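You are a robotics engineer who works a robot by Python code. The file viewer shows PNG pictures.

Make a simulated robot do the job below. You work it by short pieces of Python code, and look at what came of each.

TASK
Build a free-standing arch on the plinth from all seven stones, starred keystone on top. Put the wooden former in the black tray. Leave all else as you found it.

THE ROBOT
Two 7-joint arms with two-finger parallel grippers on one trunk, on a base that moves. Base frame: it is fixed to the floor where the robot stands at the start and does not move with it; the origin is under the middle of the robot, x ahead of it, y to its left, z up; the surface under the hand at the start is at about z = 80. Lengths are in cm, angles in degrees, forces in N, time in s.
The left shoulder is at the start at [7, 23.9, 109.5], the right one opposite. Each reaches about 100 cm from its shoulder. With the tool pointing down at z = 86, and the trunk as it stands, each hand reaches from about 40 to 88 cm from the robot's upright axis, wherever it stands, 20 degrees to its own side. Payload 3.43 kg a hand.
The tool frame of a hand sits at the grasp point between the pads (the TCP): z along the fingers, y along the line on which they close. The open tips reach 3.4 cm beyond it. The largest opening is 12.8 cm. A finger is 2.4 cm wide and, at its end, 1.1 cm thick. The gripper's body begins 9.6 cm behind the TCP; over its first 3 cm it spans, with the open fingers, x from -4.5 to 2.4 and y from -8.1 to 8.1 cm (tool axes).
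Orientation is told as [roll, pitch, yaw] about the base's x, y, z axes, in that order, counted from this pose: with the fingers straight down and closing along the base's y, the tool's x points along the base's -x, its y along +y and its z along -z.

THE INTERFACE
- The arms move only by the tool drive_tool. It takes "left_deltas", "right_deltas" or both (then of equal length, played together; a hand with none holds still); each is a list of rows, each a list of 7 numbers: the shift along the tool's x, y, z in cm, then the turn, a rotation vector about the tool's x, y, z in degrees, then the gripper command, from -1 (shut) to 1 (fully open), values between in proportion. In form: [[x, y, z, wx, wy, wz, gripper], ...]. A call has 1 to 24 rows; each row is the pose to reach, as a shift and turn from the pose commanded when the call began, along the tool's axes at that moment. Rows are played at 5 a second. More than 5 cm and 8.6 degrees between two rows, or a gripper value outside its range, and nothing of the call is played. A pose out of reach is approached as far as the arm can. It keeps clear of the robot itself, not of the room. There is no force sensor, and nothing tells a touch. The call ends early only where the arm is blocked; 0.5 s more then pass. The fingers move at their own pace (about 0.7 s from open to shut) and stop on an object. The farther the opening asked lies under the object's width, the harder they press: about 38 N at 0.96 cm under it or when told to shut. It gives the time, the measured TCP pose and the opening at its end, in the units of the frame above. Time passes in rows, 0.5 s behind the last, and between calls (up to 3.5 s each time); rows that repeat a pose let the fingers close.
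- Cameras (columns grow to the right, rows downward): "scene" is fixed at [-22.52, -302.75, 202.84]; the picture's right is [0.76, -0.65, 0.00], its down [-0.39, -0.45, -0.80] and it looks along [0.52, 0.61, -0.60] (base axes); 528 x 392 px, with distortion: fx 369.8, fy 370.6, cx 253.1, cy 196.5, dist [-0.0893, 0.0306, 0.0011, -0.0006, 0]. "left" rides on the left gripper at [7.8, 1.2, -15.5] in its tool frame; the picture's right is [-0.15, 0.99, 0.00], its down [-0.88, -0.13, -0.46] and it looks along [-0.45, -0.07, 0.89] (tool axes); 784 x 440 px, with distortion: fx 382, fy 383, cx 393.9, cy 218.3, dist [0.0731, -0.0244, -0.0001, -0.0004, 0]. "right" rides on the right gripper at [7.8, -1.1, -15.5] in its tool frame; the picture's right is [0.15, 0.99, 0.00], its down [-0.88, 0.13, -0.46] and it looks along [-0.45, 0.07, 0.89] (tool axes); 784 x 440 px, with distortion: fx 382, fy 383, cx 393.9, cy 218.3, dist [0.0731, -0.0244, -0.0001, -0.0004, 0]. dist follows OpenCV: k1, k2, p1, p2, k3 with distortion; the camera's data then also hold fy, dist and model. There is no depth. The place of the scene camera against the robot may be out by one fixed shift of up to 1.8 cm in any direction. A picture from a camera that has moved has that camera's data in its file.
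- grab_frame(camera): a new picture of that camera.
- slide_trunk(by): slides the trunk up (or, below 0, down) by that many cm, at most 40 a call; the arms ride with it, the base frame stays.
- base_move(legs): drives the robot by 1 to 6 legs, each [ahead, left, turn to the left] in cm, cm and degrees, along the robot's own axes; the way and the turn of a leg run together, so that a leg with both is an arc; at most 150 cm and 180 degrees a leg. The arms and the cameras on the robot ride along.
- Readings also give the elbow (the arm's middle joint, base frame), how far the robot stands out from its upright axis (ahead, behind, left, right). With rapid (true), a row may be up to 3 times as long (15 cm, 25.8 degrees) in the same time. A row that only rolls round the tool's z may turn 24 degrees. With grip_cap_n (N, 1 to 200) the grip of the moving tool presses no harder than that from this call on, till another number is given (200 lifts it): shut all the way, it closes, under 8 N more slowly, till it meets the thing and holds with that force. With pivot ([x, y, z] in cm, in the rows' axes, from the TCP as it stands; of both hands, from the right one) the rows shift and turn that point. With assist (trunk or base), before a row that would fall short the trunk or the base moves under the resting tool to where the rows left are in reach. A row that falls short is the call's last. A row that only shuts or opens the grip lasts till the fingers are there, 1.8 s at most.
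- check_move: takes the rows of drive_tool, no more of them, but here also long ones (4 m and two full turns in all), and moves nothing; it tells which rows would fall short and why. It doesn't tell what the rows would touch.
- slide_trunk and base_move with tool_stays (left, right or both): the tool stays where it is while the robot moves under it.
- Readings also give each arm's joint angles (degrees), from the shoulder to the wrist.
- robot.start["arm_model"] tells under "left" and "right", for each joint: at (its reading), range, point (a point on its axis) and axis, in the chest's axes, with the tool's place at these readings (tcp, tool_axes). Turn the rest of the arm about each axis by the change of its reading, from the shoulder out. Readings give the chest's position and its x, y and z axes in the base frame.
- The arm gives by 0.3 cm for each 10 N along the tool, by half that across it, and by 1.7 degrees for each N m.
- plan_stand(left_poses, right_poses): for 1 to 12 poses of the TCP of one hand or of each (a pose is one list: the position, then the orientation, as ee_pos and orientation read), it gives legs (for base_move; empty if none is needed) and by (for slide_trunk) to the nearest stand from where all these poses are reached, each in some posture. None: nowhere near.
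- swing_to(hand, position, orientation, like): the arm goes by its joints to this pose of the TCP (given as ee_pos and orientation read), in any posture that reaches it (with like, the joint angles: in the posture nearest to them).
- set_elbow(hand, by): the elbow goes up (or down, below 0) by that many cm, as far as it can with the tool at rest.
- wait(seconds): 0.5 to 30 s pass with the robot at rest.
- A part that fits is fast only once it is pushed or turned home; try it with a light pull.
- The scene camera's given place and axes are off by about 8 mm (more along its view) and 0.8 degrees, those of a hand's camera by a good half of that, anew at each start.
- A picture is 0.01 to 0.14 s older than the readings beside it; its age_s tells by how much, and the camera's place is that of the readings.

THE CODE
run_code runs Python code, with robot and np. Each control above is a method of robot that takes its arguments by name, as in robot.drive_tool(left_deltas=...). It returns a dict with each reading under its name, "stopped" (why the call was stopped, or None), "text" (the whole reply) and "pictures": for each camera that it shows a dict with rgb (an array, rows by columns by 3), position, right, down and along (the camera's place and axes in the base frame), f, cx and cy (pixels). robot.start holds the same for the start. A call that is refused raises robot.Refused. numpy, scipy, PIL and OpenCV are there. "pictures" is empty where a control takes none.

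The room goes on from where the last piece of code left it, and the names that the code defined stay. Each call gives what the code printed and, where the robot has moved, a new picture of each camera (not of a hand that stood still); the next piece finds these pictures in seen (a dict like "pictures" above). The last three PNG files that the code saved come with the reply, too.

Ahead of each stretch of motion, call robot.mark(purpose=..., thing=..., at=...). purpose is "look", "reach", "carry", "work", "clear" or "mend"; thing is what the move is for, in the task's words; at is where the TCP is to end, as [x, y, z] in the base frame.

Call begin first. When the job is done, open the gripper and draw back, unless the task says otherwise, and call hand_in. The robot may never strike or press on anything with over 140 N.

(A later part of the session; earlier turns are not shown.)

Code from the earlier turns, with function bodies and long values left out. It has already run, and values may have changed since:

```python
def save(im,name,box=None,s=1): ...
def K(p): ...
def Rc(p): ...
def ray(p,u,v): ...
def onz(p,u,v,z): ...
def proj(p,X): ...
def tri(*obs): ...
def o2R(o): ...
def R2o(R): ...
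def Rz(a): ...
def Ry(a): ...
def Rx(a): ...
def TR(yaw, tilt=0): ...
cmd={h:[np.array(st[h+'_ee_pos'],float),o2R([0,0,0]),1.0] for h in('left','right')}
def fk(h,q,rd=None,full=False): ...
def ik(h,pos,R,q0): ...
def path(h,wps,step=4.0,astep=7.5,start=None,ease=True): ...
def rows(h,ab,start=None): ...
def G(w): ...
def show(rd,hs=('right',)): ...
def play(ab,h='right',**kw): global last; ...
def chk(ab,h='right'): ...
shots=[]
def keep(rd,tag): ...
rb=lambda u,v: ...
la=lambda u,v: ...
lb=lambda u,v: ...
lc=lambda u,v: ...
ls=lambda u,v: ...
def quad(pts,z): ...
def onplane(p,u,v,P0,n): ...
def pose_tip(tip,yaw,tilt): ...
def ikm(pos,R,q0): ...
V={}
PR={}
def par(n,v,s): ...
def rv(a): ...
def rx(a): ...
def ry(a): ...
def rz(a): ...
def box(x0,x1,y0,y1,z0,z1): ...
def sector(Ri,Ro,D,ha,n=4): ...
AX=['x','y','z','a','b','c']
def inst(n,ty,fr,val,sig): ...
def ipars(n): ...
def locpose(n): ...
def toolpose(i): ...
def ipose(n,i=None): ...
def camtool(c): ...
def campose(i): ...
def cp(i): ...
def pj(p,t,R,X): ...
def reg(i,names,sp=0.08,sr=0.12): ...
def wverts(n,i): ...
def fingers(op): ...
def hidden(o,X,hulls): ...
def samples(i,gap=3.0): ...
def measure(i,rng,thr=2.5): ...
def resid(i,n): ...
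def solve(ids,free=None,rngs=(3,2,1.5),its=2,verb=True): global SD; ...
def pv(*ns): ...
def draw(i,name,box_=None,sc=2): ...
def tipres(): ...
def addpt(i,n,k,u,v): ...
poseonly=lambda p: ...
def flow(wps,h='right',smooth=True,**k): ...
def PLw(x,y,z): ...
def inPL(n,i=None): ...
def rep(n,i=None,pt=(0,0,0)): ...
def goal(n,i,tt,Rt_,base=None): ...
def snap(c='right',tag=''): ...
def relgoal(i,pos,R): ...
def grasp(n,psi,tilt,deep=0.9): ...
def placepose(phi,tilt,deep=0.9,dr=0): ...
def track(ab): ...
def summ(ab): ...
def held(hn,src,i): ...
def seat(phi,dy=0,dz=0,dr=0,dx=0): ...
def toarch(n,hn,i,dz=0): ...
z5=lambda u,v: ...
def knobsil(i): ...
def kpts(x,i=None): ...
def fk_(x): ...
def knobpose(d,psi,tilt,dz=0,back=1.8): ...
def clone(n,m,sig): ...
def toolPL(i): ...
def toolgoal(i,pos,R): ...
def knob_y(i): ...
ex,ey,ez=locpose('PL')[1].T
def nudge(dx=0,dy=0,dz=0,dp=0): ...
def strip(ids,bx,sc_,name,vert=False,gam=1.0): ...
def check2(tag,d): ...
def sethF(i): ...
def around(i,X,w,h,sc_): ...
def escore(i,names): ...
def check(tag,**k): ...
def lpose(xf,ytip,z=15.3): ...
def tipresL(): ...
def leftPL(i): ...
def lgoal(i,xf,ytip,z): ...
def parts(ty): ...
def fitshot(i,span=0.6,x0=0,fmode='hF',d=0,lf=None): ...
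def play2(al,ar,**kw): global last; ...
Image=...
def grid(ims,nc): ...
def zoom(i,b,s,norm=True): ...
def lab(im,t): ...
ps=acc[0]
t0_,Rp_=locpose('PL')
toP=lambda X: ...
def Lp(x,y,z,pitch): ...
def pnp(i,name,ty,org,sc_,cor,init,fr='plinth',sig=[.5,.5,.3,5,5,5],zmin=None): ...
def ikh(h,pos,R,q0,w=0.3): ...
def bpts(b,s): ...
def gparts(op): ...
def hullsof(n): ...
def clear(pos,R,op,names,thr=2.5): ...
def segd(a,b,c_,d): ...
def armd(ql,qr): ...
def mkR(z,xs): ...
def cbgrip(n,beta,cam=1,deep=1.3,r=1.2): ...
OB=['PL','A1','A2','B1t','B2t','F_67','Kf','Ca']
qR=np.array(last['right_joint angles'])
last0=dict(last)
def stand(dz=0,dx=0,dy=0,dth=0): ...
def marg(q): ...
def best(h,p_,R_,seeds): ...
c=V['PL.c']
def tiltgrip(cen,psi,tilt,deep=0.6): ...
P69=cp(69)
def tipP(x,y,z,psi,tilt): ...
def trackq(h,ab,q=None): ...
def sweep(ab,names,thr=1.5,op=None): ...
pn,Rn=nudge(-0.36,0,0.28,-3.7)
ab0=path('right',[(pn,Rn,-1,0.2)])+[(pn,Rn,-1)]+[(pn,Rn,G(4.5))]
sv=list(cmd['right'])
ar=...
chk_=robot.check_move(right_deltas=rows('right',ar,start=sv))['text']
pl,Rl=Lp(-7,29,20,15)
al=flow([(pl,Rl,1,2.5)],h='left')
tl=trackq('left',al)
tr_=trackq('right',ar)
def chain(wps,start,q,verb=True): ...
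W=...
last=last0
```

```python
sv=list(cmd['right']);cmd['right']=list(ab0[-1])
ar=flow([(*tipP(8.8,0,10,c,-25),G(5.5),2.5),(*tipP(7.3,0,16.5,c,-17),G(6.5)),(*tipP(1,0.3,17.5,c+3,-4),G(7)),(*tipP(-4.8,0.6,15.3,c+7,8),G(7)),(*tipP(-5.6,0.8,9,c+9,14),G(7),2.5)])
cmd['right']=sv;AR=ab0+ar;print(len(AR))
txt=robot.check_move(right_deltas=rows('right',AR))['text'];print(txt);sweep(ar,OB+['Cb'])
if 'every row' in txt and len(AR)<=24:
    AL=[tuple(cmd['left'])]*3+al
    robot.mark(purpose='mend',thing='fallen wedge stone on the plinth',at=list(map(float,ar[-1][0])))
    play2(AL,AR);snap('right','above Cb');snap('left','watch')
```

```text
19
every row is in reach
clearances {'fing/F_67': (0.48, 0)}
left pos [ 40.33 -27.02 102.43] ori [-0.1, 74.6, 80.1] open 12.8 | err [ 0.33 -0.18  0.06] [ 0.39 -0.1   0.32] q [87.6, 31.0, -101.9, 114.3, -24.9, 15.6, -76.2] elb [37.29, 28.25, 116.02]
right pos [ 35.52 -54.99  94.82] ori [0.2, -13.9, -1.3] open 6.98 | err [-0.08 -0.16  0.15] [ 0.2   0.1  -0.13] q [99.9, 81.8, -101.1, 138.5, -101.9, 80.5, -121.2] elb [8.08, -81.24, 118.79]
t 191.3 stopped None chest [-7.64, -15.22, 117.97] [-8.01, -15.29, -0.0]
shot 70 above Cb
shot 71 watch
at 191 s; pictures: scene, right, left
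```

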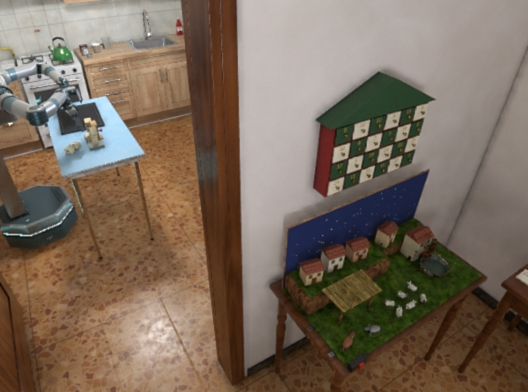

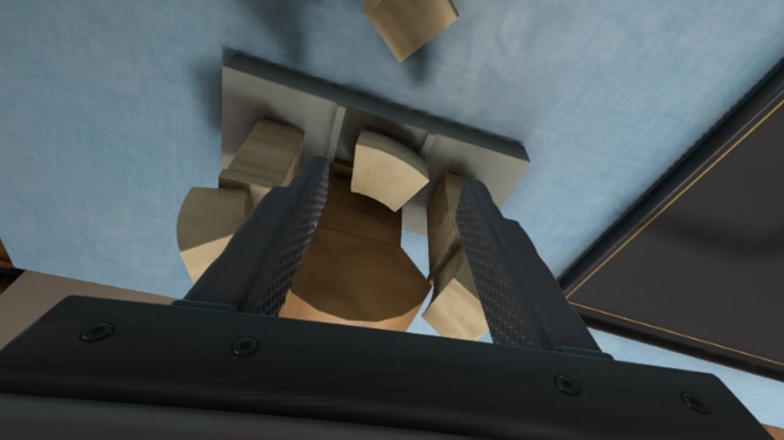

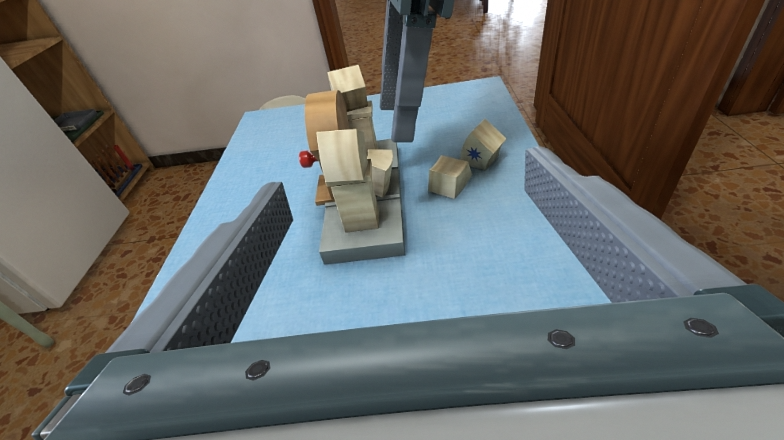

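```python
inst('Fd','former','plinth',[2.3,0,0,0,0,0],[.3,.1,0,0,0,.7])
inst('Cb2','vous','plinth',[-2.4,0.6,2.4,-14,-101,4.5],[.5,.5,.3,5,8,5])
for i in(70,71): reg(i,['PL','A1','A2','B1t','B2t','Fd','Cb2','Ca','Kf'],0.2,0.25)
fs=lambda *n:(lambda p:p.split('.')[0] in n)
solve([70,71],free=fs('s70','s71','Fd'),rngs=(5,3))
draw(70,'g2.png',(160,0,560,350),3)
Image.fromarray(zoom(70,(320,95,460,230),7)).save('g1.png')
draw(71,'g3.png',(280,50,520,275),5)
```

```text
median res 0.352 15 params
at 191 s; pictures: g2.png, g1.png, g3.png
```

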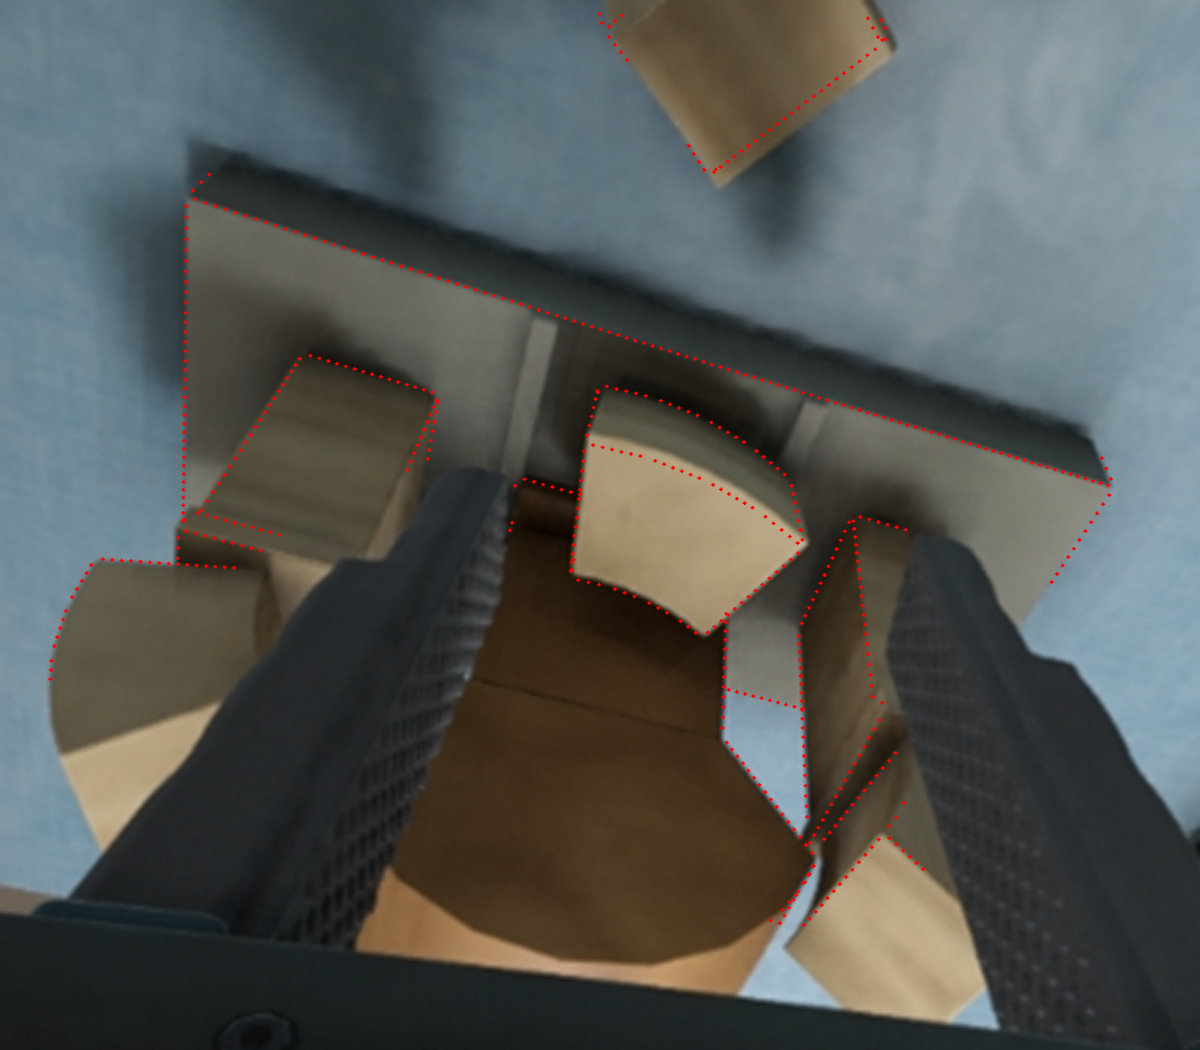

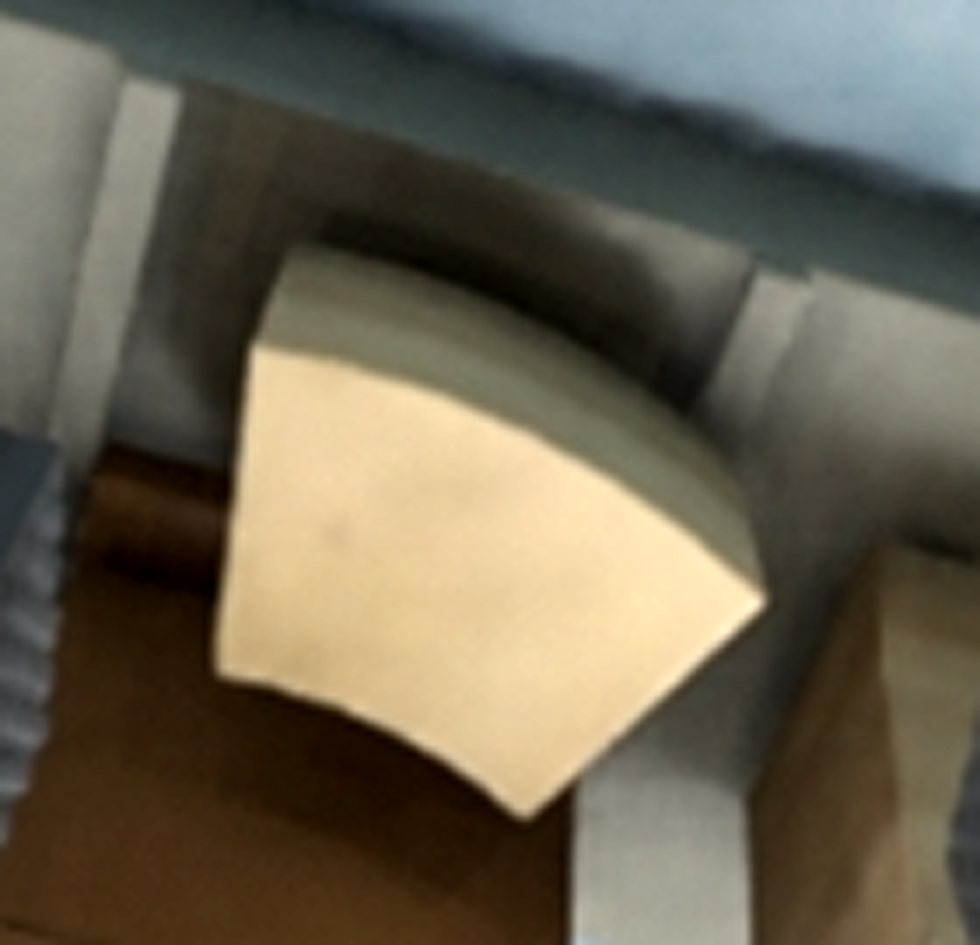

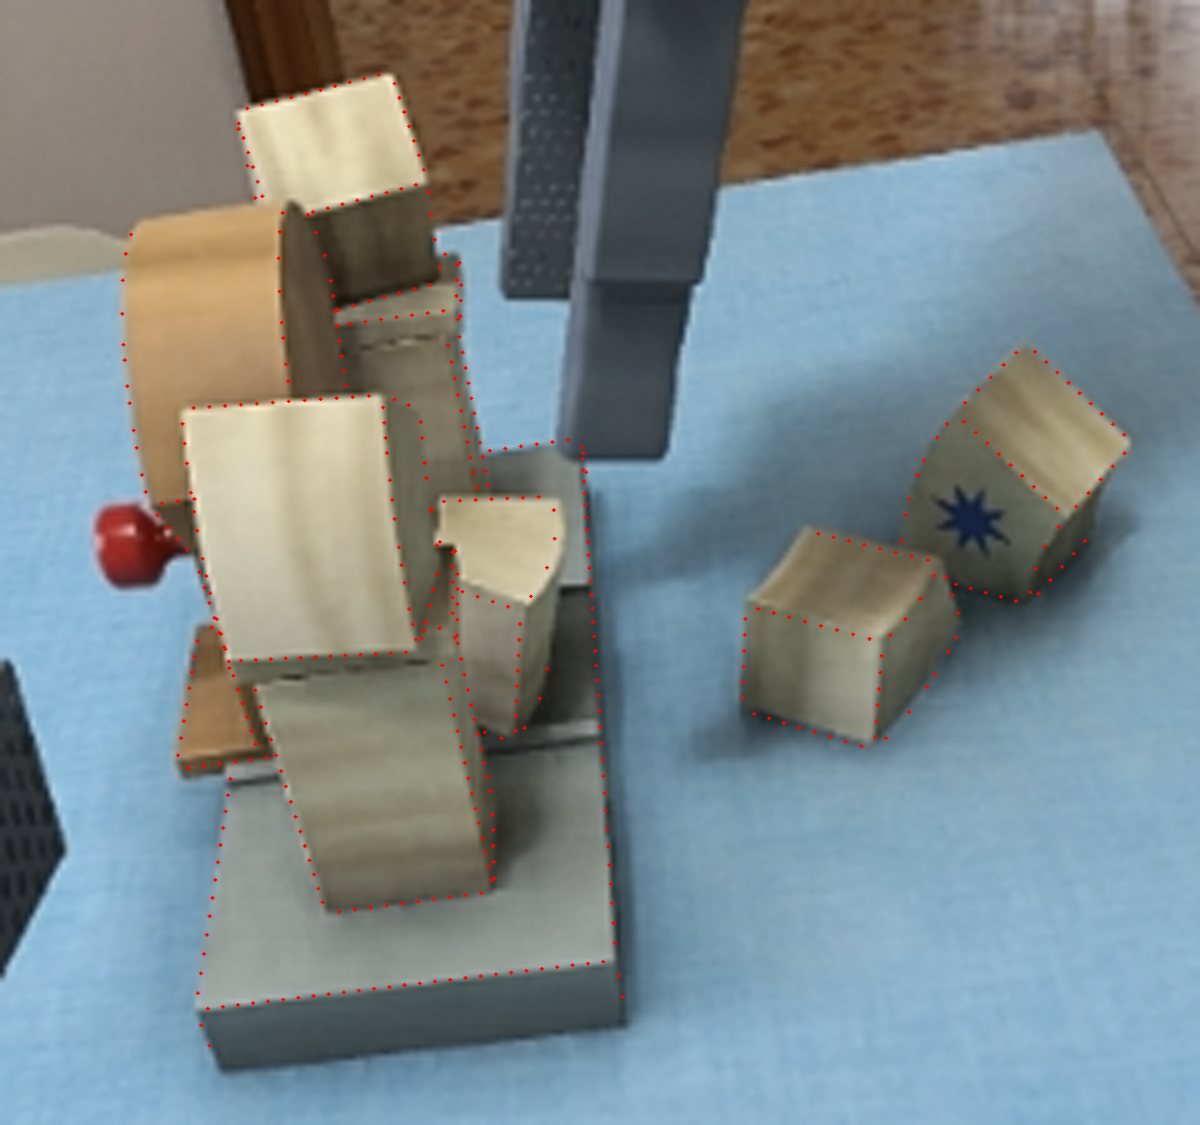

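```python
for n in('Kf','Ca'):
    for k in AX: PR[n+'.'+k]=(V[n+'.'+k],1.0 if k in 'xyz' else 5)
solve([69,70,71],free=lambda p:p.split('.')[0] in('s69','s70','s71','Fd','Cb2','Ca','Kf','B1t','B2t'),rngs=(5,3,2,1.5));pv('s69','s70','s71','Fd','Cb2','Ca','Kf','B1t','B2t')
for n in('Kf','Ca','Cb2'): W=toP(wverts(n,70));print(n,'min',W.min(0),'max',W.max(0));print(inPL(n)[1])
Image.fromarray(zoom(70,(275,215,445,335),8)).save('g1.png')
draw(70,'g2.png',(300,0,480,230),5)
P71=cp(71)
for u,v,x in((280+220/5-.5,50+1070/5-.5,4.97),(280+624/5-.5,50+1024/5-.5,-4.97)):
    zs=np.linspace(-3,-1,41);print('ph',zs[np.argmin([np.linalg.norm(proj(P71,PLw(x,11.47,z))[0]-[u,v]) for z in zs])])
```

```text
median res 0.206 51 params

s69 [ 0.07 -0.16  0.11  0.07  0.13  0.09] sd [0.03 0.03 0.03 0.08 0.06 0.05] 
s70 [-0.02 -0.11 -0.12 -0.01  0.05 -0.08] sd [0.02 0.02 0.02 0.07 0.09 0.05] 
s71 [0.2  0.03 0.02 0.04 0.11 0.02] sd [0.04 0.04 0.06 0.09 0.07 0.06] 
Fd [ 2.36 -0.06  0.    0.    0.    0.72] sd [0.02 0.01 0.   0.   0.   0.23] 
Cb2 [  -2.54    0.66    2.57  -18.02 -104.91    8.09] sd [0.02 0.02 0.03 1.42 0.26 1.53] 
Ca [-12.    -0.81  -0.76 185.04  -0.27 143.99] sd [0.01 0.02 0.03 0.58 0.36 0.26] 
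Kf [-17.76  -5.55  -0.21  72.67  -0.75  51.74] sd [0.03 0.07 0.07 0.58 0.46 0.49] 
B1t [  0.02   7.26  10.18 -71.9   -0.15  -7.22] sd [0.01 0.01 0.02 0.2  0.2  0.27] 
B2t [ 0.31 -7.78 10.19 72.03  0.   14.7 ] sd [0.02 0.02 0.02 0.21 0.22 0.37] 
Kf min [-20.87  -8.98  -2.47] max [-14.14  -2.49   3.31]
[[ 0.62 -0.24  0.75]
 [ 0.79  0.17 -0.59]
 [ 0.01  0.95  0.3 ]]
Ca min [-15.34  -4.29  -2.4 ] max [-8.8   2.51  1.29]
[[-0.81  0.59 -0.06]
 [ 0.59  0.81 -0.07]
 [ 0.   -0.09 -1.  ]]
Cb2 min [-4.74 -1.86  0.04] max [0.07 3.6  5.19]
[[-0.25  0.16 -0.95]
 [-0.04  0.98  0.18]
 [ 0.97  0.08 -0.24]]
ph -2.15
ph -2.15
at 191 s; pictures: g1.png, g2.png
```

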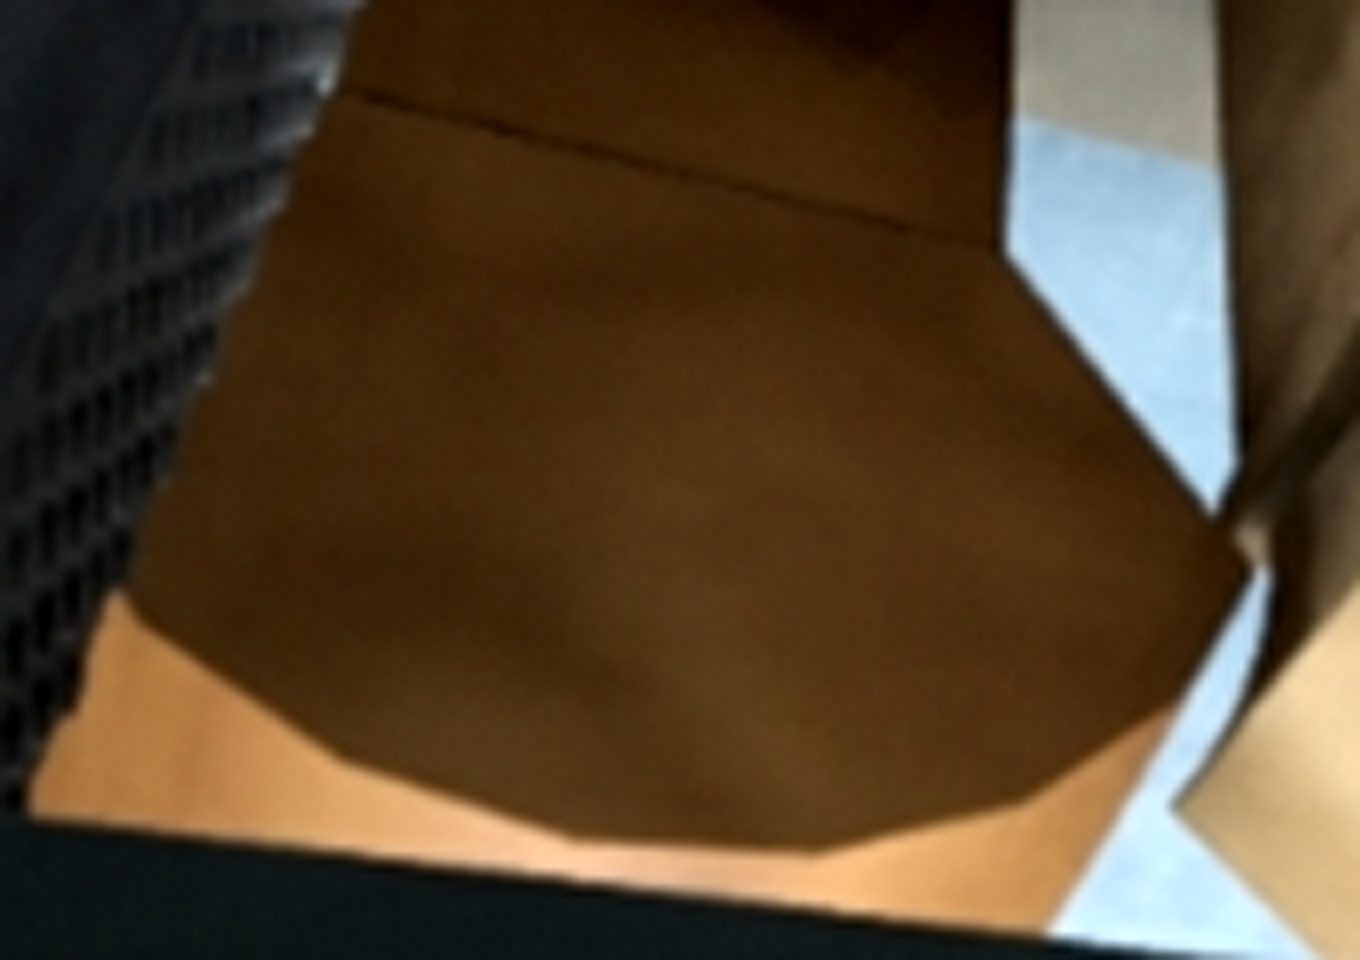

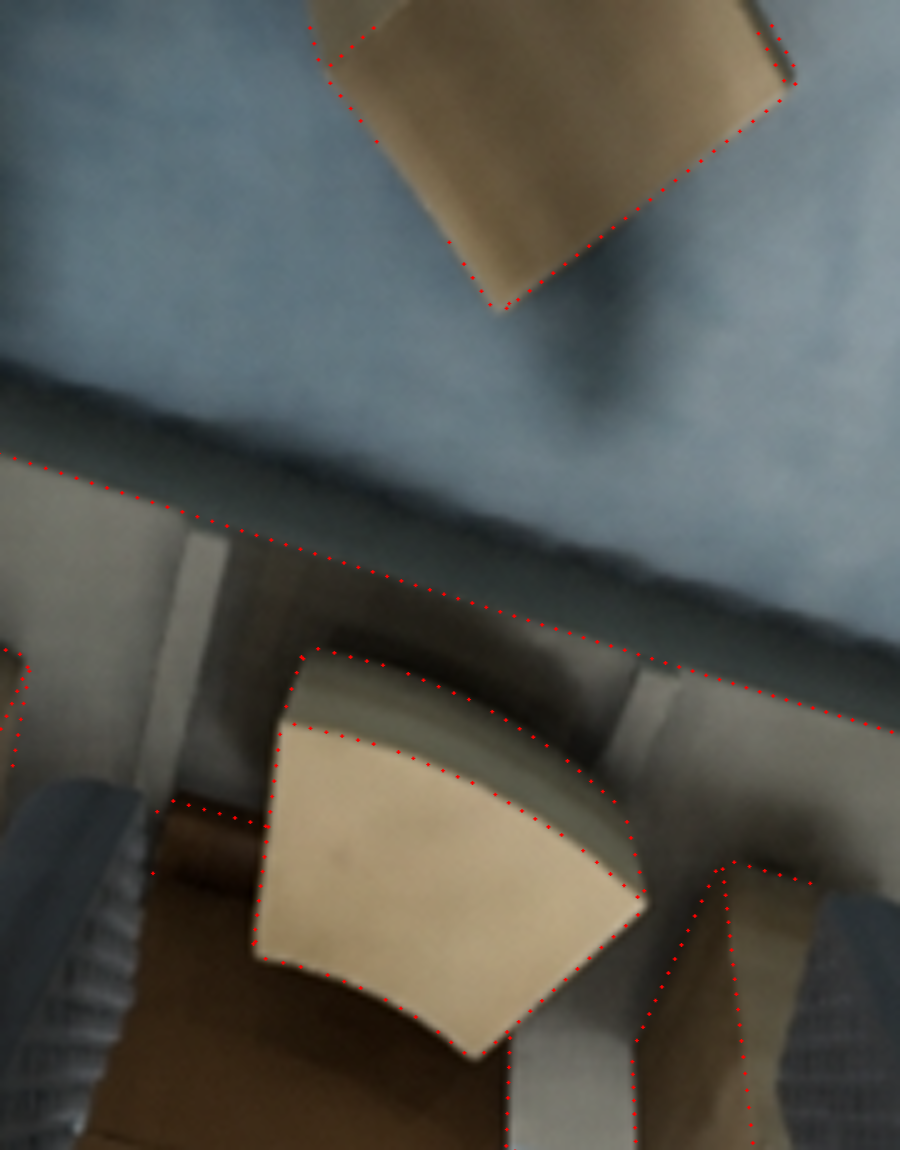

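```python
ZT=80.1
def onPx(i,u,v,x):
    p=cp(i);d=ray(p,u,v)@Rp_;o=toP(p['position']);return o+d*(x-o[0])/d[0]
for u,v in((120,598),(335,760),(572,840),(820,853),(1028,802),(1172,708),(1255,570),(1003,252)):
    X=onPx(70,275+u/8-.5,215+v/8-.5,V['Fd.x']-V['Df']/2);y_,z_=X[1]-V['Fd.y'],X[2]-7.95;print(X,'r',round(np.hypot(y_,z_),2),'ang',round(np.degrees(np.arctan2(y_,z_)),1))
OB=['PL','A1','A2','B1t','B2t','Fd','Kf','Ca']
for beta in(5,8,10):
  for r_ in(1.3,1.6):
    p_,R_=cbgrip('Cb2',beta,1,1.2,r_);print(beta,r_,toP(p_),R2o(R_),clear(p_,R_,6.6,OB+['Cb2'],1.2),ik('right',p_,R_,np.array(last['right_joint angles'])))
```

```text
[ 0.57 -3.42 12.23] r 5.44 ang -38.1
[ 0.57 -1.74 13.15] r 5.46 ang -17.8
[ 0.57 -0.06 13.39] r 5.44 ang 0.1
[ 0.57  1.68 13.08] r 5.42 ang 18.8
[ 0.57  3.2  12.29] r 5.43 ang 37.0
[ 0.57  4.34 11.16] r 5.45 ang 53.9
[0.57 5.08 9.62] r 5.4 ang 72.0
[0.57 2.87 6.75] r 3.17 ang 112.3
5 1.3 [-4.59  0.83  4.61] [  4.83 -19.14 -21.07] {'fing/PL': 0.66, 'fing/A1': 0.29, 'fing/B1t': 0.98, 'fing/Cb2': 0.47} (array([  88.44,   79.27, -106.19,  136.84, -122.27,   70.72,  -95.76]), np.float64(0.0006278867273241711))
5 1.6 [-4.88  0.88  4.54] [  4.83 -19.14 -21.07] {'fing/PL': 0.59, 'fing/A1': 0.3, 'fing/B1t': 1.13, 'fing/Cb2': 0.47} (array([  88.29,   79.38, -106.3 ,  137.29, -122.63,   70.8 ,  -95.37]), np.float64(0.0006418769908592564))
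8 1.3 [-4.7   0.85  4.57] [  4.93 -22.13 -21.34] {'fing/PL': 0.63, 'fing/A1': 0.3, 'fing/B1t': 1.09, 'fing/Cb2': 0.47} (array([  87.31,   79.68, -106.48,  138.73, -127.27,   70.8 ,  -92.94]), np.float64(0.0007544035519420539))
8 1.6 [-4.99  0.9   4.5 ] [  4.93 -22.13 -21.34] {'fing/PL': 0.55, 'fing/A1': 0.31, 'fing/Cb2': 0.47} (array([  87.15,   79.78, -106.59,  139.18, -127.64,   70.91,  -92.55]), np.float64(0.0007692371551275095))
10 1.3 [-4.77  0.87  4.54] [  5.   -24.12 -21.53] {'fing/PL': 0.61, 'fing/A1': 0.31, 'fing/B1t': 1.11, 'fing/Cb2': 0.48} (array([  86.47,   79.9 , -106.69,  139.93, -130.7 ,   70.97,  -91.05]), np.float64(0.000842266260880117))
10 1.6 [-5.05  0.92  4.47] [  5.   -24.12 -21.53] {'fing/PL': 0.53, 'fing/A1': 0.32, 'fing/Cb2': 0.48} (array([  86.3 ,   79.99, -106.81,  140.37, -131.08,   71.1 ,  -90.66]), np.float64(0.0008576178219442378))
at 191 s; pictures: none, as the robot has not moved
```

```python
pg,Rg_=cbgrip('Cb2',8,1,1.05,1.5);pg=pg-0.05*ey
Ru=rv(ey*5)@Rg_;tipu=pg+Rg_[:,2]*(3.4-4.0);pu=tipu-Ru[:,2]*3.4
ab=flow([(pu,Ru,G(6.4),2.0),(pg,Rg_,G(6.3),1.2)]);sweep(ab,OB+['Cb2'],1.0)
offs=relgoal(70,pg,Rg_)[0]-pg;print(offs)
ab=[(p_+offs*min(1,(j+1)/3),R_,g) for j,(p_,R_,g) in enumerate(ab)]
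txt=robot.check_move(right_deltas=rows('right',ab))['text'];print(txt,len(ab))
if 'every row' in txt:
    robot.mark(purpose='reach',thing='fallen wedge stone on the plinth',at=list(map(float,pg)))
    play(ab+[(ab[-1][0],ab[-1][1],-1)],grip_cap_n=25);snap('right','Cb gripped');snap('left','Cb gripped')
```

```text
clearances {'fing/A1': (0.46, 8), 'fing/Cb2': (0.32, 7), 'fing/PL': (0.73, 8)}
[ 0.03  0.16 -0.07]
every row is in reach 9
right pos [ 37.05 -54.98  87.  ] ori [4.7, -22.0, -21.5] open 5.34 | err [-0.05 -0.22  0.03] [-0.15  0.2  -0.25] q [88.6, 80.0, -108.2, 139.6, -127.7, 70.9, -92.2] elb [9.55, -80.57, 116.86]
t 194.2 stopped None chest [-7.65, -15.26, 118.34] [-8.01, -15.29, -0.0]
shot 72 Cb gripped
shot 73 Cb gripped
at 194 s; pictures: scene, right
```

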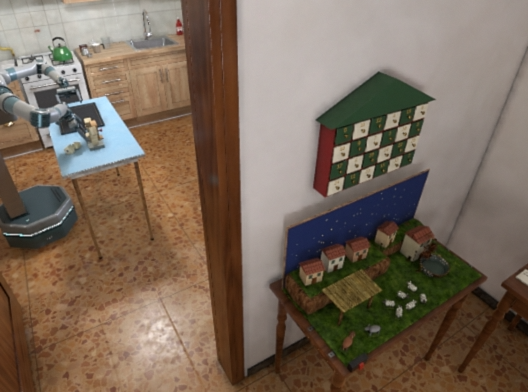

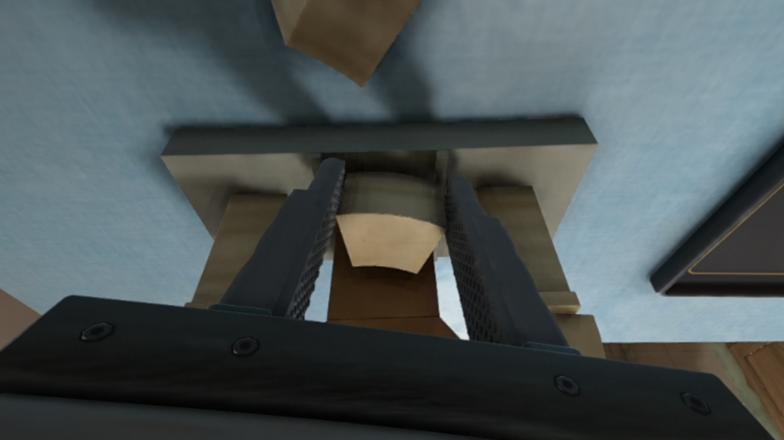

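```python
clone('Cb2','Cb3',[.3,.3,.2,4,4,4])
reg(72,['PL','A1','A2','Fd','Cb3','Ca'],0.15,0.2);reg(73,['PL','A1','A2','B1t','B2t','Fd','Ca','Kf'],0.2,0.25)
solve([72],free=fs('s72','Cb3'),rngs=(5,3,2,1.5));pv('s72','Cb3');draw(72,'g1.png',(250,0,550,330),3)
def inhand(n,i):
    t,R=ipose(n,i);tp,tR=toolpose(i);return tR.T@(t-tp),tR.T@R
def locv(ty): return np.vstack([p[0] for p in parts(ty)])
def setdown(H,ty,xy,R,gap=0.03):
    th,Rh=H;W=(locv(ty)@Rh.T+th)@R.T;cen=R@th;p_=PLw(*xy,0)-cen;p_[2]=ZT+gap-W[:,2].min();return p_,R
def sweepheld(ab,H,ty,names,thr=1.5):
    v=locv(ty);v=np.vstack([v,(v[:10]+v[10:])/2]);w={}
    for j,(p_,R_,g) in enumerate(ab):
        X=(v@H[1].T+H[0])@R_.T+p_
        for n in names:
            d=min((X@eq[:,:3].T+eq[:,3]).max(1).min() for eq in hullsof(n))
            if d<thr and (n not in w or d<w[n][0]): w[n]=(round(float(d),2),j)
    print('held clearances',w)
Hb=inhand('Cb3',72);print(Hb)
pS,RS=setdown(Hb,'vous',(-9.8,-17.5),TR(-118,-73));print(toP(pS),RS@Hb[1])
p0,R0c,_=cmd['right']
ab=flow([(p0-1.6*ex+1.8*ez,rv(ey*4)@R0c,-1,1.5),(*tipP(-8.5,0,7,c-18,10),-1,3),(*tipP(-10,-8,7.5,c-62,-25),-1),(pS+[0,0,3.5],RS,-1),(pS,RS,-1,1.2)],astep=8.3)
print(len(ab));sweep(ab,OB,2.6,op=5.4);sweepheld(ab[1:],Hb,'vous',OB);chk(ab);summ(ab)
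```

```text
median res 0.216 12 params

s72 [-0.12 -0.14 -0.03  0.19  0.13  0.06] sd [0.01 0.01 0.01 0.04 0.08 0.03] 
Cb3 [  -2.53    0.49    2.58  -18.98 -104.71   10.77] sd [0.03 0.01 0.03 1.22 0.22 1.49] 
(array([-1.41,  0.03,  2.84]), array([[-0.14,  0.03,  0.99],
       [-0.01,  1.  , -0.03],
       [-0.99, -0.01, -0.14]]))
[-10.53 -19.69   2.17] [[-0.47  0.88  0.05]
 [-0.87 -0.47  0.15]
 [ 0.16  0.03  0.99]]
24
clearances {'fing/PL': (0.88, 0), 'fing/A1': (0.74, 0), 'fing/A2': (2.29, 12), 'fing/B1t': (1.52, 0), 'fing/Fd': (1.78, 0), 'body/B1t': (2.08, 0), 'fing/Ca': (2.19, 2), 'fing/B2t': (2.05, 11), 'fing/table': (2.31, 23), 'body/table': (2.39, 23)}
held clearances {'PL': (0.83, 0), 'Fd': (1.12, 0)}
every row is in reach
n 24 end q [  96.   95. -144.   77.    5.   75. -135.] maxerr 0.0 elbow end [ -3. -82. 116.] lowest [ -5. -82. 115.]
at 194 s; pictures: scene, g1.png
```

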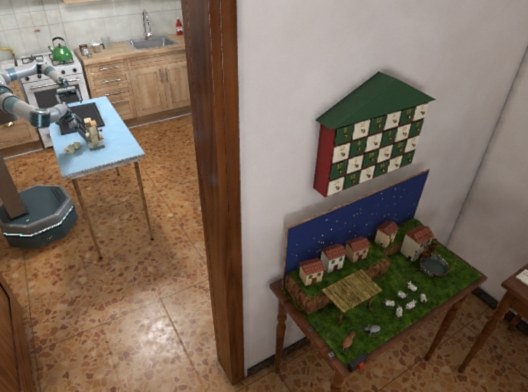

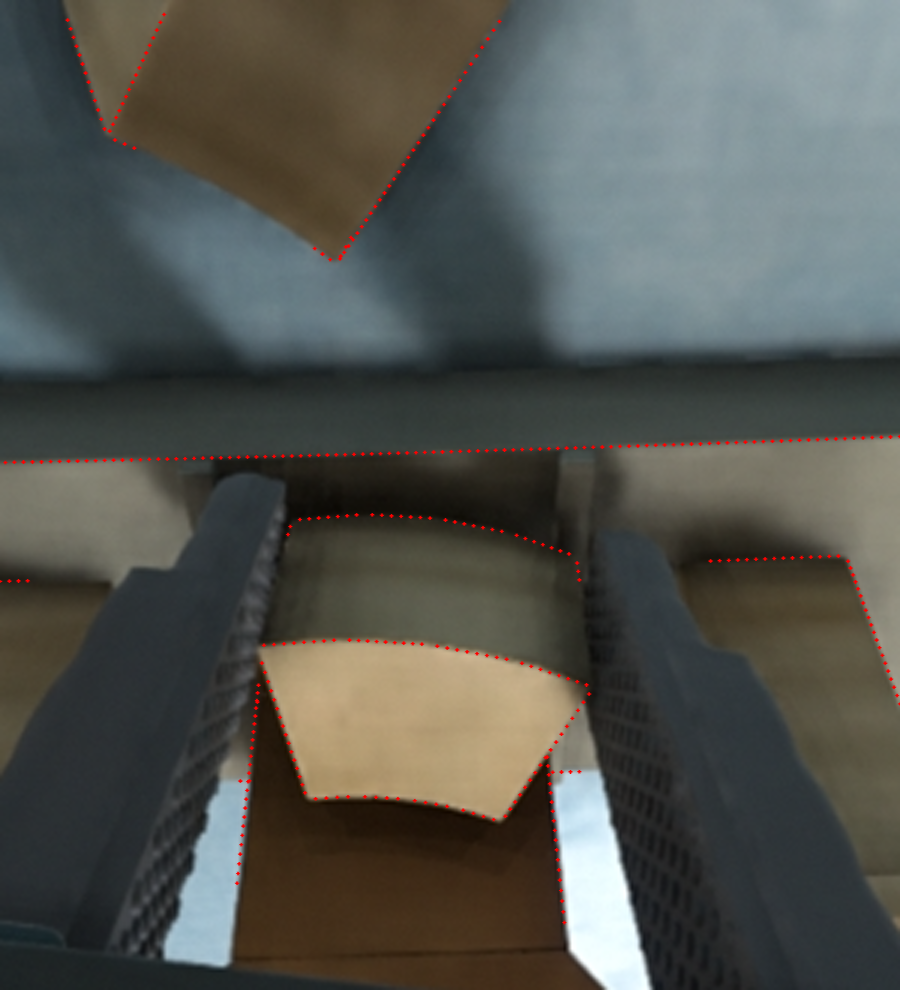

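```python
ab=flow([(p0-1.6*ex+1.8*ez,rv(ey*4)@R0c,-1,1.5),(*tipP(-8.5,0,7,c-18,10),-1,3),(*tipP(-10,-8,7.5,c-62,-25),-1),(pS+[0,0,3.5],RS,-1),(pS+[0,0,0.7],RS,-1,1.5)],astep=8.3)
robot.mark(purpose='mend',thing='fallen wedge stone: stand it upright',at=list(map(float,pS)))
play(ab);snap('right','Cb low');snap('left','Cb low')
```

```text
right pos [ 27.75 -74.28  85.13] ori [0.3, 72.9, -117.7] open 5.37 | err [-0.22 -0.14 -0.12] [-0.13 -0.03  0.01] q [85.9, 96.4, -133.2, 79.2, 3.7, 74.0, -134.4] elb [-3.55, -81.9, 116.36]
t 199.2 stopped None chest [-7.61, -15.37, 118.16] [-8.01, -15.29, -0.0]
shot 74 Cb low
shot 75 Cb low
at 199 s; pictures: scene, right
```

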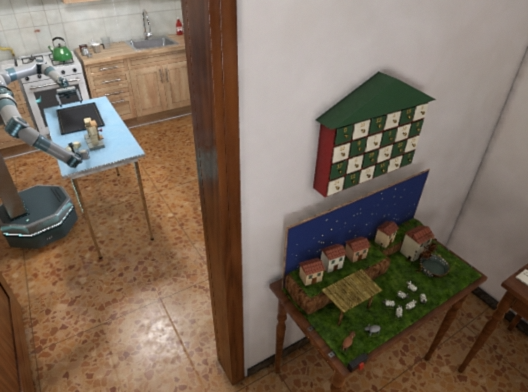

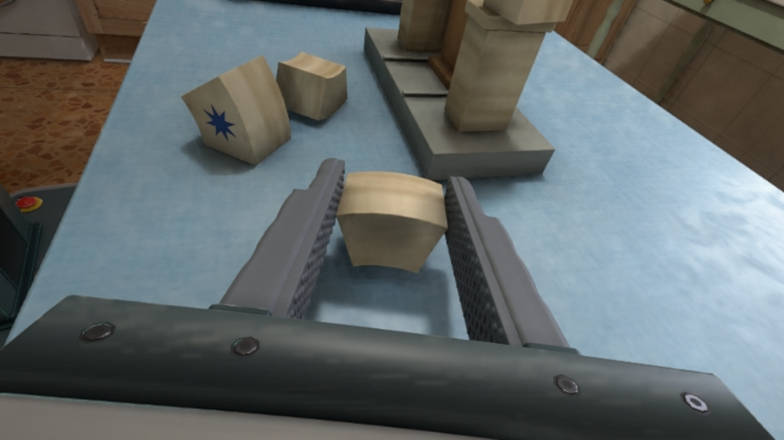

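```python
reg(74,['PL','A1','A2','B2t','Fd','Ca','Kf'],0.2,0.25);par('ph',2.15,0.2)
solve([74],free=fs('s74'),rngs=(6,4,3))
solve([69,70,71,72,74],free=lambda p:p.split('.')[0] in('s69','s70','s71','s72','s74','Ca','Kf') or p=='ph',rngs=(4,3,2,1.5));pv('s74','Ca','Kf','ph')
for n in('Kf','Ca'): W=toP(wverts(n,70));print(n,'min',W.min(0),'max',W.max(0))
draw(74,'g1.png',(160,0,600,300),3)
tp,tR=toolpose(74);print('held lowest',toP((locv('vous')@Hb[1].T+Hb[0])@tR.T+tp)[:,2].min())
```

```text
median res 0.274 6 params
median res 0.214 43 params

s74 [ 0.17  0.08 -0.12  0.13 -0.14  0.1 ] sd [0.02 0.01 0.02 0.05 0.06 0.05] 
Ca [-11.99  -0.81  -0.77 184.69  -0.15 144.3 ] sd [0.01 0.01 0.01 0.23 0.25 0.16] 
Kf [-17.74  -5.54  -0.2   72.62  -0.63  52.4 ] sd [0.01 0.02 0.02 0.19 0.2  0.19] ph=2.15(0.20) 
Kf min [-20.85  -8.97  -2.45] max [-14.13  -2.48   3.32]
Ca min [-15.32  -4.29  -2.4 ] max [-8.79  2.52  1.26]
held lowest -1.7748332982889963
at 199 s; pictures: g1.png
```

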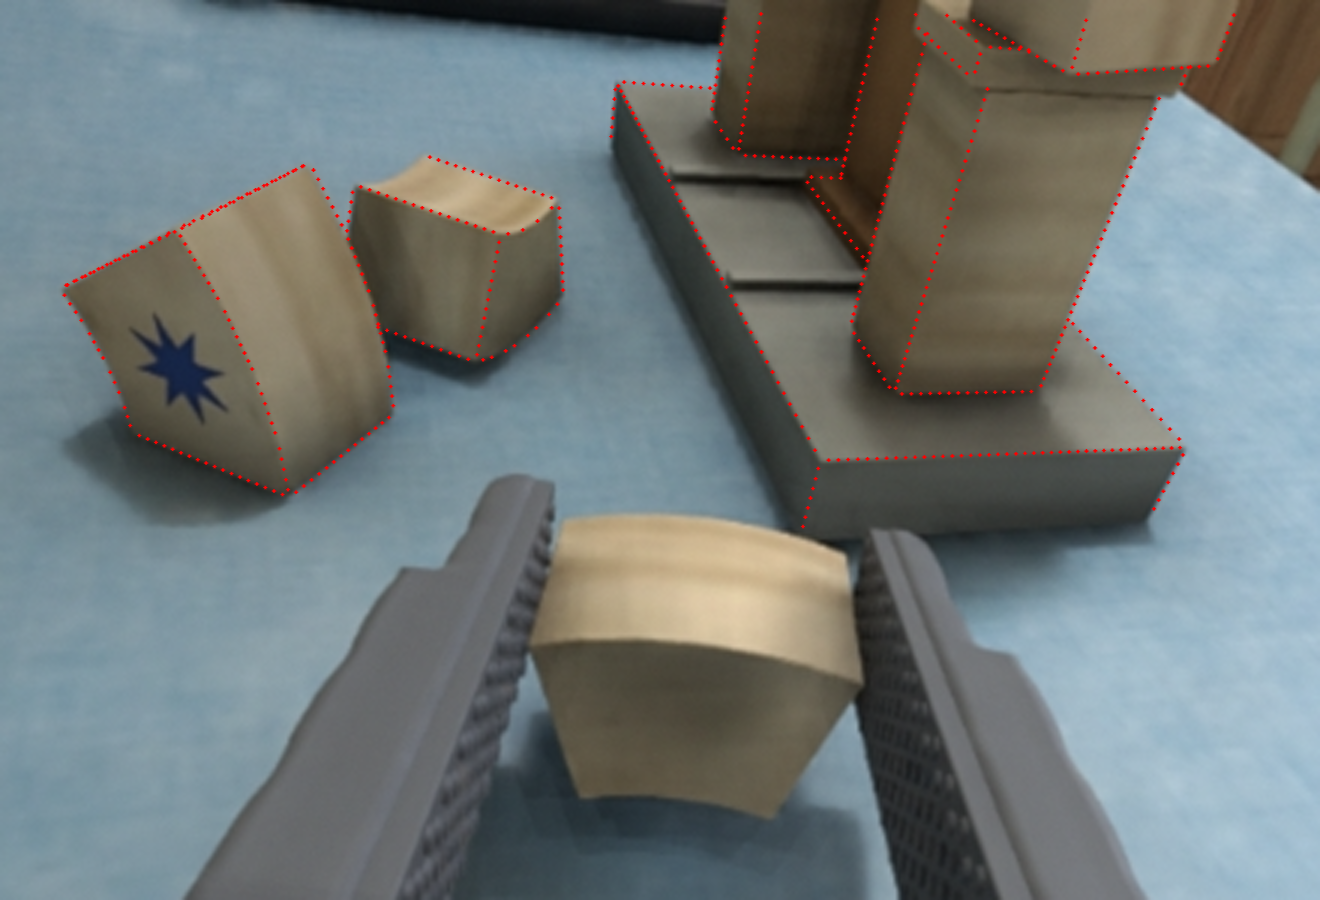

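```python
ZT=80.02
inst('CbT','vous','plinth',[-9.9,-17.7,-2.35+1.89,0,0,-118-c],[.6,.6,.05,.5,.5,5])
tC,RC=ipose('Ca');psiC=np.degrees(np.arctan2(-RC[1,1],-RC[0,1]));print(psiC)
pG,RGc=tiltgrip(tC+[0,0,0.4],psiC,-45,0.7)
OB=['PL','A1','A2','B1t','B2t','Fd','Kf','CbT']
print(clear(pG,RGc,5.8,OB+['Ca']))
p0,R0c,_=cmd['right'];pD=p0-[0,0,0.55]
ab0=[(p0-[0,0,0.35],R0c,-1),(pD,R0c,-1),(pD,R0c,-1),(pD,R0c,G(7.2))]
sv=list(cmd['right']);cmd['right']=list(ab0[-1])
ab1=flow([(pD+[0,0,5]-R0c[:,2]*1.0,TR(-119,-68),G(7.2),2.5),(*tipP(-13,-8,8,-128,-54),G(6.5)),(pG+[0,0,5.0],RGc,G(5.9))])
cmd['right']=sv;sweep(ab1,OB+['Ca'],2.0);print(len(ab0+ab1))
# later turn-over
Hc=(RGc.T@(tC-pG),RGc.T@RC)
for psi2,xy in((62,(-20,-16.5)),(75,(-20,-16.5)),(90,(-19.5,-16.5))):
    pT,RT=setdown(Hc,'vous',xy,TR(psi2,55));print(psi2,toP(pT),(RT@Hc[1])[:,2],clear(pT,RT,6,OB,4))
    for sg in(1,-1):
        mid=TR(psiC,-45)@rz(sg*90)
        W=[('G',(pG,RGc)),('lift',(pG+[0,0,7],RGc)),('mid',(PLw(-17.5,-11,9),mid)),('over',(pT+[0,0,4],RT)),('set',(pT,RT))]
        q=trackq('right',ab0+ab1)[-1][0];chain(W,list(ab1[-1]),q)
chk(ab0+ab1+[(pG,RGc,0)])
```

```text
-135.80738814969308
{'fing/table': 0.64, 'fing/Kf': 0.55, 'fing/Ca': 0.8, 'body/Kf': 2.02}
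clearances {'fing/CbT': (0.7, 0)}
15
62 [-20.8  -18.98   1.46] [0.46 0.85 0.25] {'fing/table': 0.88, 'fing/CbT': 2.45, 'cam/table': 3.42}
  G         n 2 err 0.0 marg 11.0 [ 23. 103. -72. 131. -61.   2. -58.] [ -3. -81. 125.]
  lift      n 2 err 0.0 marg 8.0 [ 28. 111. -69. 136. -57.   9. -55.] [ -6. -80. 130.]
  mid       n 12 err 0.0 marg 8.0 [ 36. 120. -83. 128. -10.  21. -19.] [-12. -78. 133.]
  over      n 11 err 0.0 marg 18.0 [ 14. 113. -81. 103.  12.  57.  30.] [ -4. -80. 131.]
  set       n 1 err 0.0 marg 39.0 [ 14. 108. -83. 100.  12.  55.  28.] [ -3. -81. 128.]
  G         n 2 err 0.0 marg 11.0 [ 23. 103. -72. 131. -61.   2. -58.] [ -3. -81. 125.]
  lift      n 2 err 0.0 marg 8.0 [ 28. 111. -69. 136. -57.   9. -55.] [ -6. -80. 130.]
  mid       n 12 err 0.0 marg 8.0 [  77.  121. -103.  128.  -56.   36. -155.] [-20. -77. 122.]
  over      n 14 err 27.16 marg 0.0 [ 170.  137. -114.  143.  -64.  115. -172.] [ -5. -71.  89.]
  set       n 1 err 29.32 marg 0.0 [ 169.  138. -119.  144.  -70.  115. -172.] [ -5. -70.  89.]
75 [-20.22 -19.1    1.46] [0.25 0.93 0.25] {'fing/table': 0.88, 'fing/CbT': 1.93, 'cam/table': 3.42}
  G         n 2 err 0.0 marg 11.0 [ 23. 103. -72. 131. -61.   2. -58.] [ -3. -81. 125.]
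  lift      n 2 err 0.0 marg 8.0 [ 28. 111. -69. 136. -57.   9. -55.] [ -6. -80. 130.]
  mid       n 12 err 0.0 marg 8.0 [ 36. 120. -83. 128. -10.  21. -19.] [-12. -78. 133.]
  over      n 10 err 0.0 marg 18.0 [  7. 110. -70.  97.   2.  64.  32.] [ -1. -80. 130.]
  set       n 1 err 0.0 marg 42.0 [  6. 105. -70.  94.   1.  63.  31.] [ -1. -81. 126.]
  G         n 2 err 0.0 marg 11.0 [ 23. 103. -72. 131. -61.   2. -58.] [ -3. -81. 125.]
  lift      n 2 err 0.0 marg 8.0 [ 28. 111. -69. 136. -57.   9. -55.] [ -6. -80. 130.]
  mid       n 12 err 0.0 marg 8.0 [  77.  121. -103.  128.  -56.   36. -155.] [-20. -77. 122.]
  over      n 15 err 30.39 marg 0.0 [ 170.  135. -115.  142.  -55.  115. -172.] [ -5. -72.  90.]
  set       n 1 err 32.45 marg 0.0 [ 170.  135. -121.  144.  -62.  115. -172.] [ -4. -71.  90.]
90 [-19.04 -19.07   1.46] [0.   0.97 0.25] {'fing/table': 0.88, 'fing/CbT': 0.87, 'cam/table': 3.42}
  G         n 2 err 0.0 marg 11.0 [ 23. 103. -72. 131. -61.   2. -58.] [ -3. -81. 125.]
  lift      n 2 err 0.0 marg 8.0 [ 28. 111. -69. 136. -57.   9. -55.] [ -6. -80. 130.]
  mid       n 12 err 0.0 marg 8.0 [ 36. 120. -83. 128. -10.  21. -19.] [-12. -78. 133.]
  over      n 10 err 0.0 marg 18.0 [ -2. 106. -54.  91. -10.  73.  35.] [  1. -81. 128.]
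  set       n 1 err 0.0 marg 43.0 [ -3. 101. -53.  88. -13.  72.  36.] [  1. -82. 124.]
  G         n 2 err 0.0 marg 11.0 [ 23. 103. -72. 131. -61.   2. -58.] [ -3. -81. 125.]
  lift      n 2 err 0.0 marg 8.0 [ 28. 111. -69. 136. -57.   9. -55.] [ -6. -80. 130.]
  mid       n 12 err 0.0 marg 8.0 [  77.  121. -103.  128.  -56.   36. -155.] [-20. -77. 122.]
  over      n 17 err 34.32 marg 0.0 [ 170.  133. -117.  141.  -46.  115. -172.] [ -4. -72.  91.]
  set       n 1 err 36.27 marg 0.0 [ 170.  134. -123.  144.  -52.  115. -172.] [ -4. -72.  91.]
every row is in reach
at 199 s; pictures: scene
```

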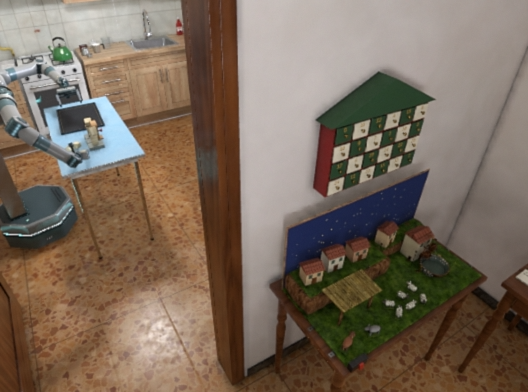

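```python
robot.mark(purpose='mend',thing='fallen wedge stone: set it down, then on to the upside-down wedge',at=list(map(float,ab1[-1][0])))
play(ab0+ab1);snap('right','above Ca');snap('left','above Ca')
i=len(shots)-2
reg(i,['PL','A1','A2','B1t','B2t','Fd','Ca','Kf'],0.2,0.25);reg(i+1,['PL','A1','A2','B1t','B2t','Fd','Ca','Kf','CbT'],0.2,0.25)
solve([i,i+1],free=fs('s%d'%i,'s%d'%(i+1)),rngs=(6,4,2));pv('s%d'%i,'s%d'%(i+1));draw(i,'g1.png',(150,0,650,330),2);save(shots[i+1]['p']['rgb'],'g2.png',(280,20,580,275),4)
```

```text
right pos [ 28.53 -56.67  89.02] ori [-0.1, 45.1, -136.1] open 5.89 | err [ 0.05 -0.03  0.11] [ 0.12 -0.02 -0.22] q [25.6, 109.2, -69.7, 135.3, -54.0, 5.6, -60.4] elb [-5.05, -80.25, 129.04]
t 203.2 stopped None chest [-7.68, -15.31, 118.24] [-8.01, -15.29, 0.1]
shot 76 above Ca
shot 77 above Ca
median res 0.391 12 params

s76 [0.11 0.02 0.12 0.17 0.16 0.16] sd [0.01 0.01 0.01 0.03 0.05 0.02] 
s77 [0.12 0.04 0.02 0.05 0.05 0.13] sd [0.03 0.03 0.04 0.07 0.05 0.05]
at 203 s; pictures: scene, right, g1.png, g2.png
```

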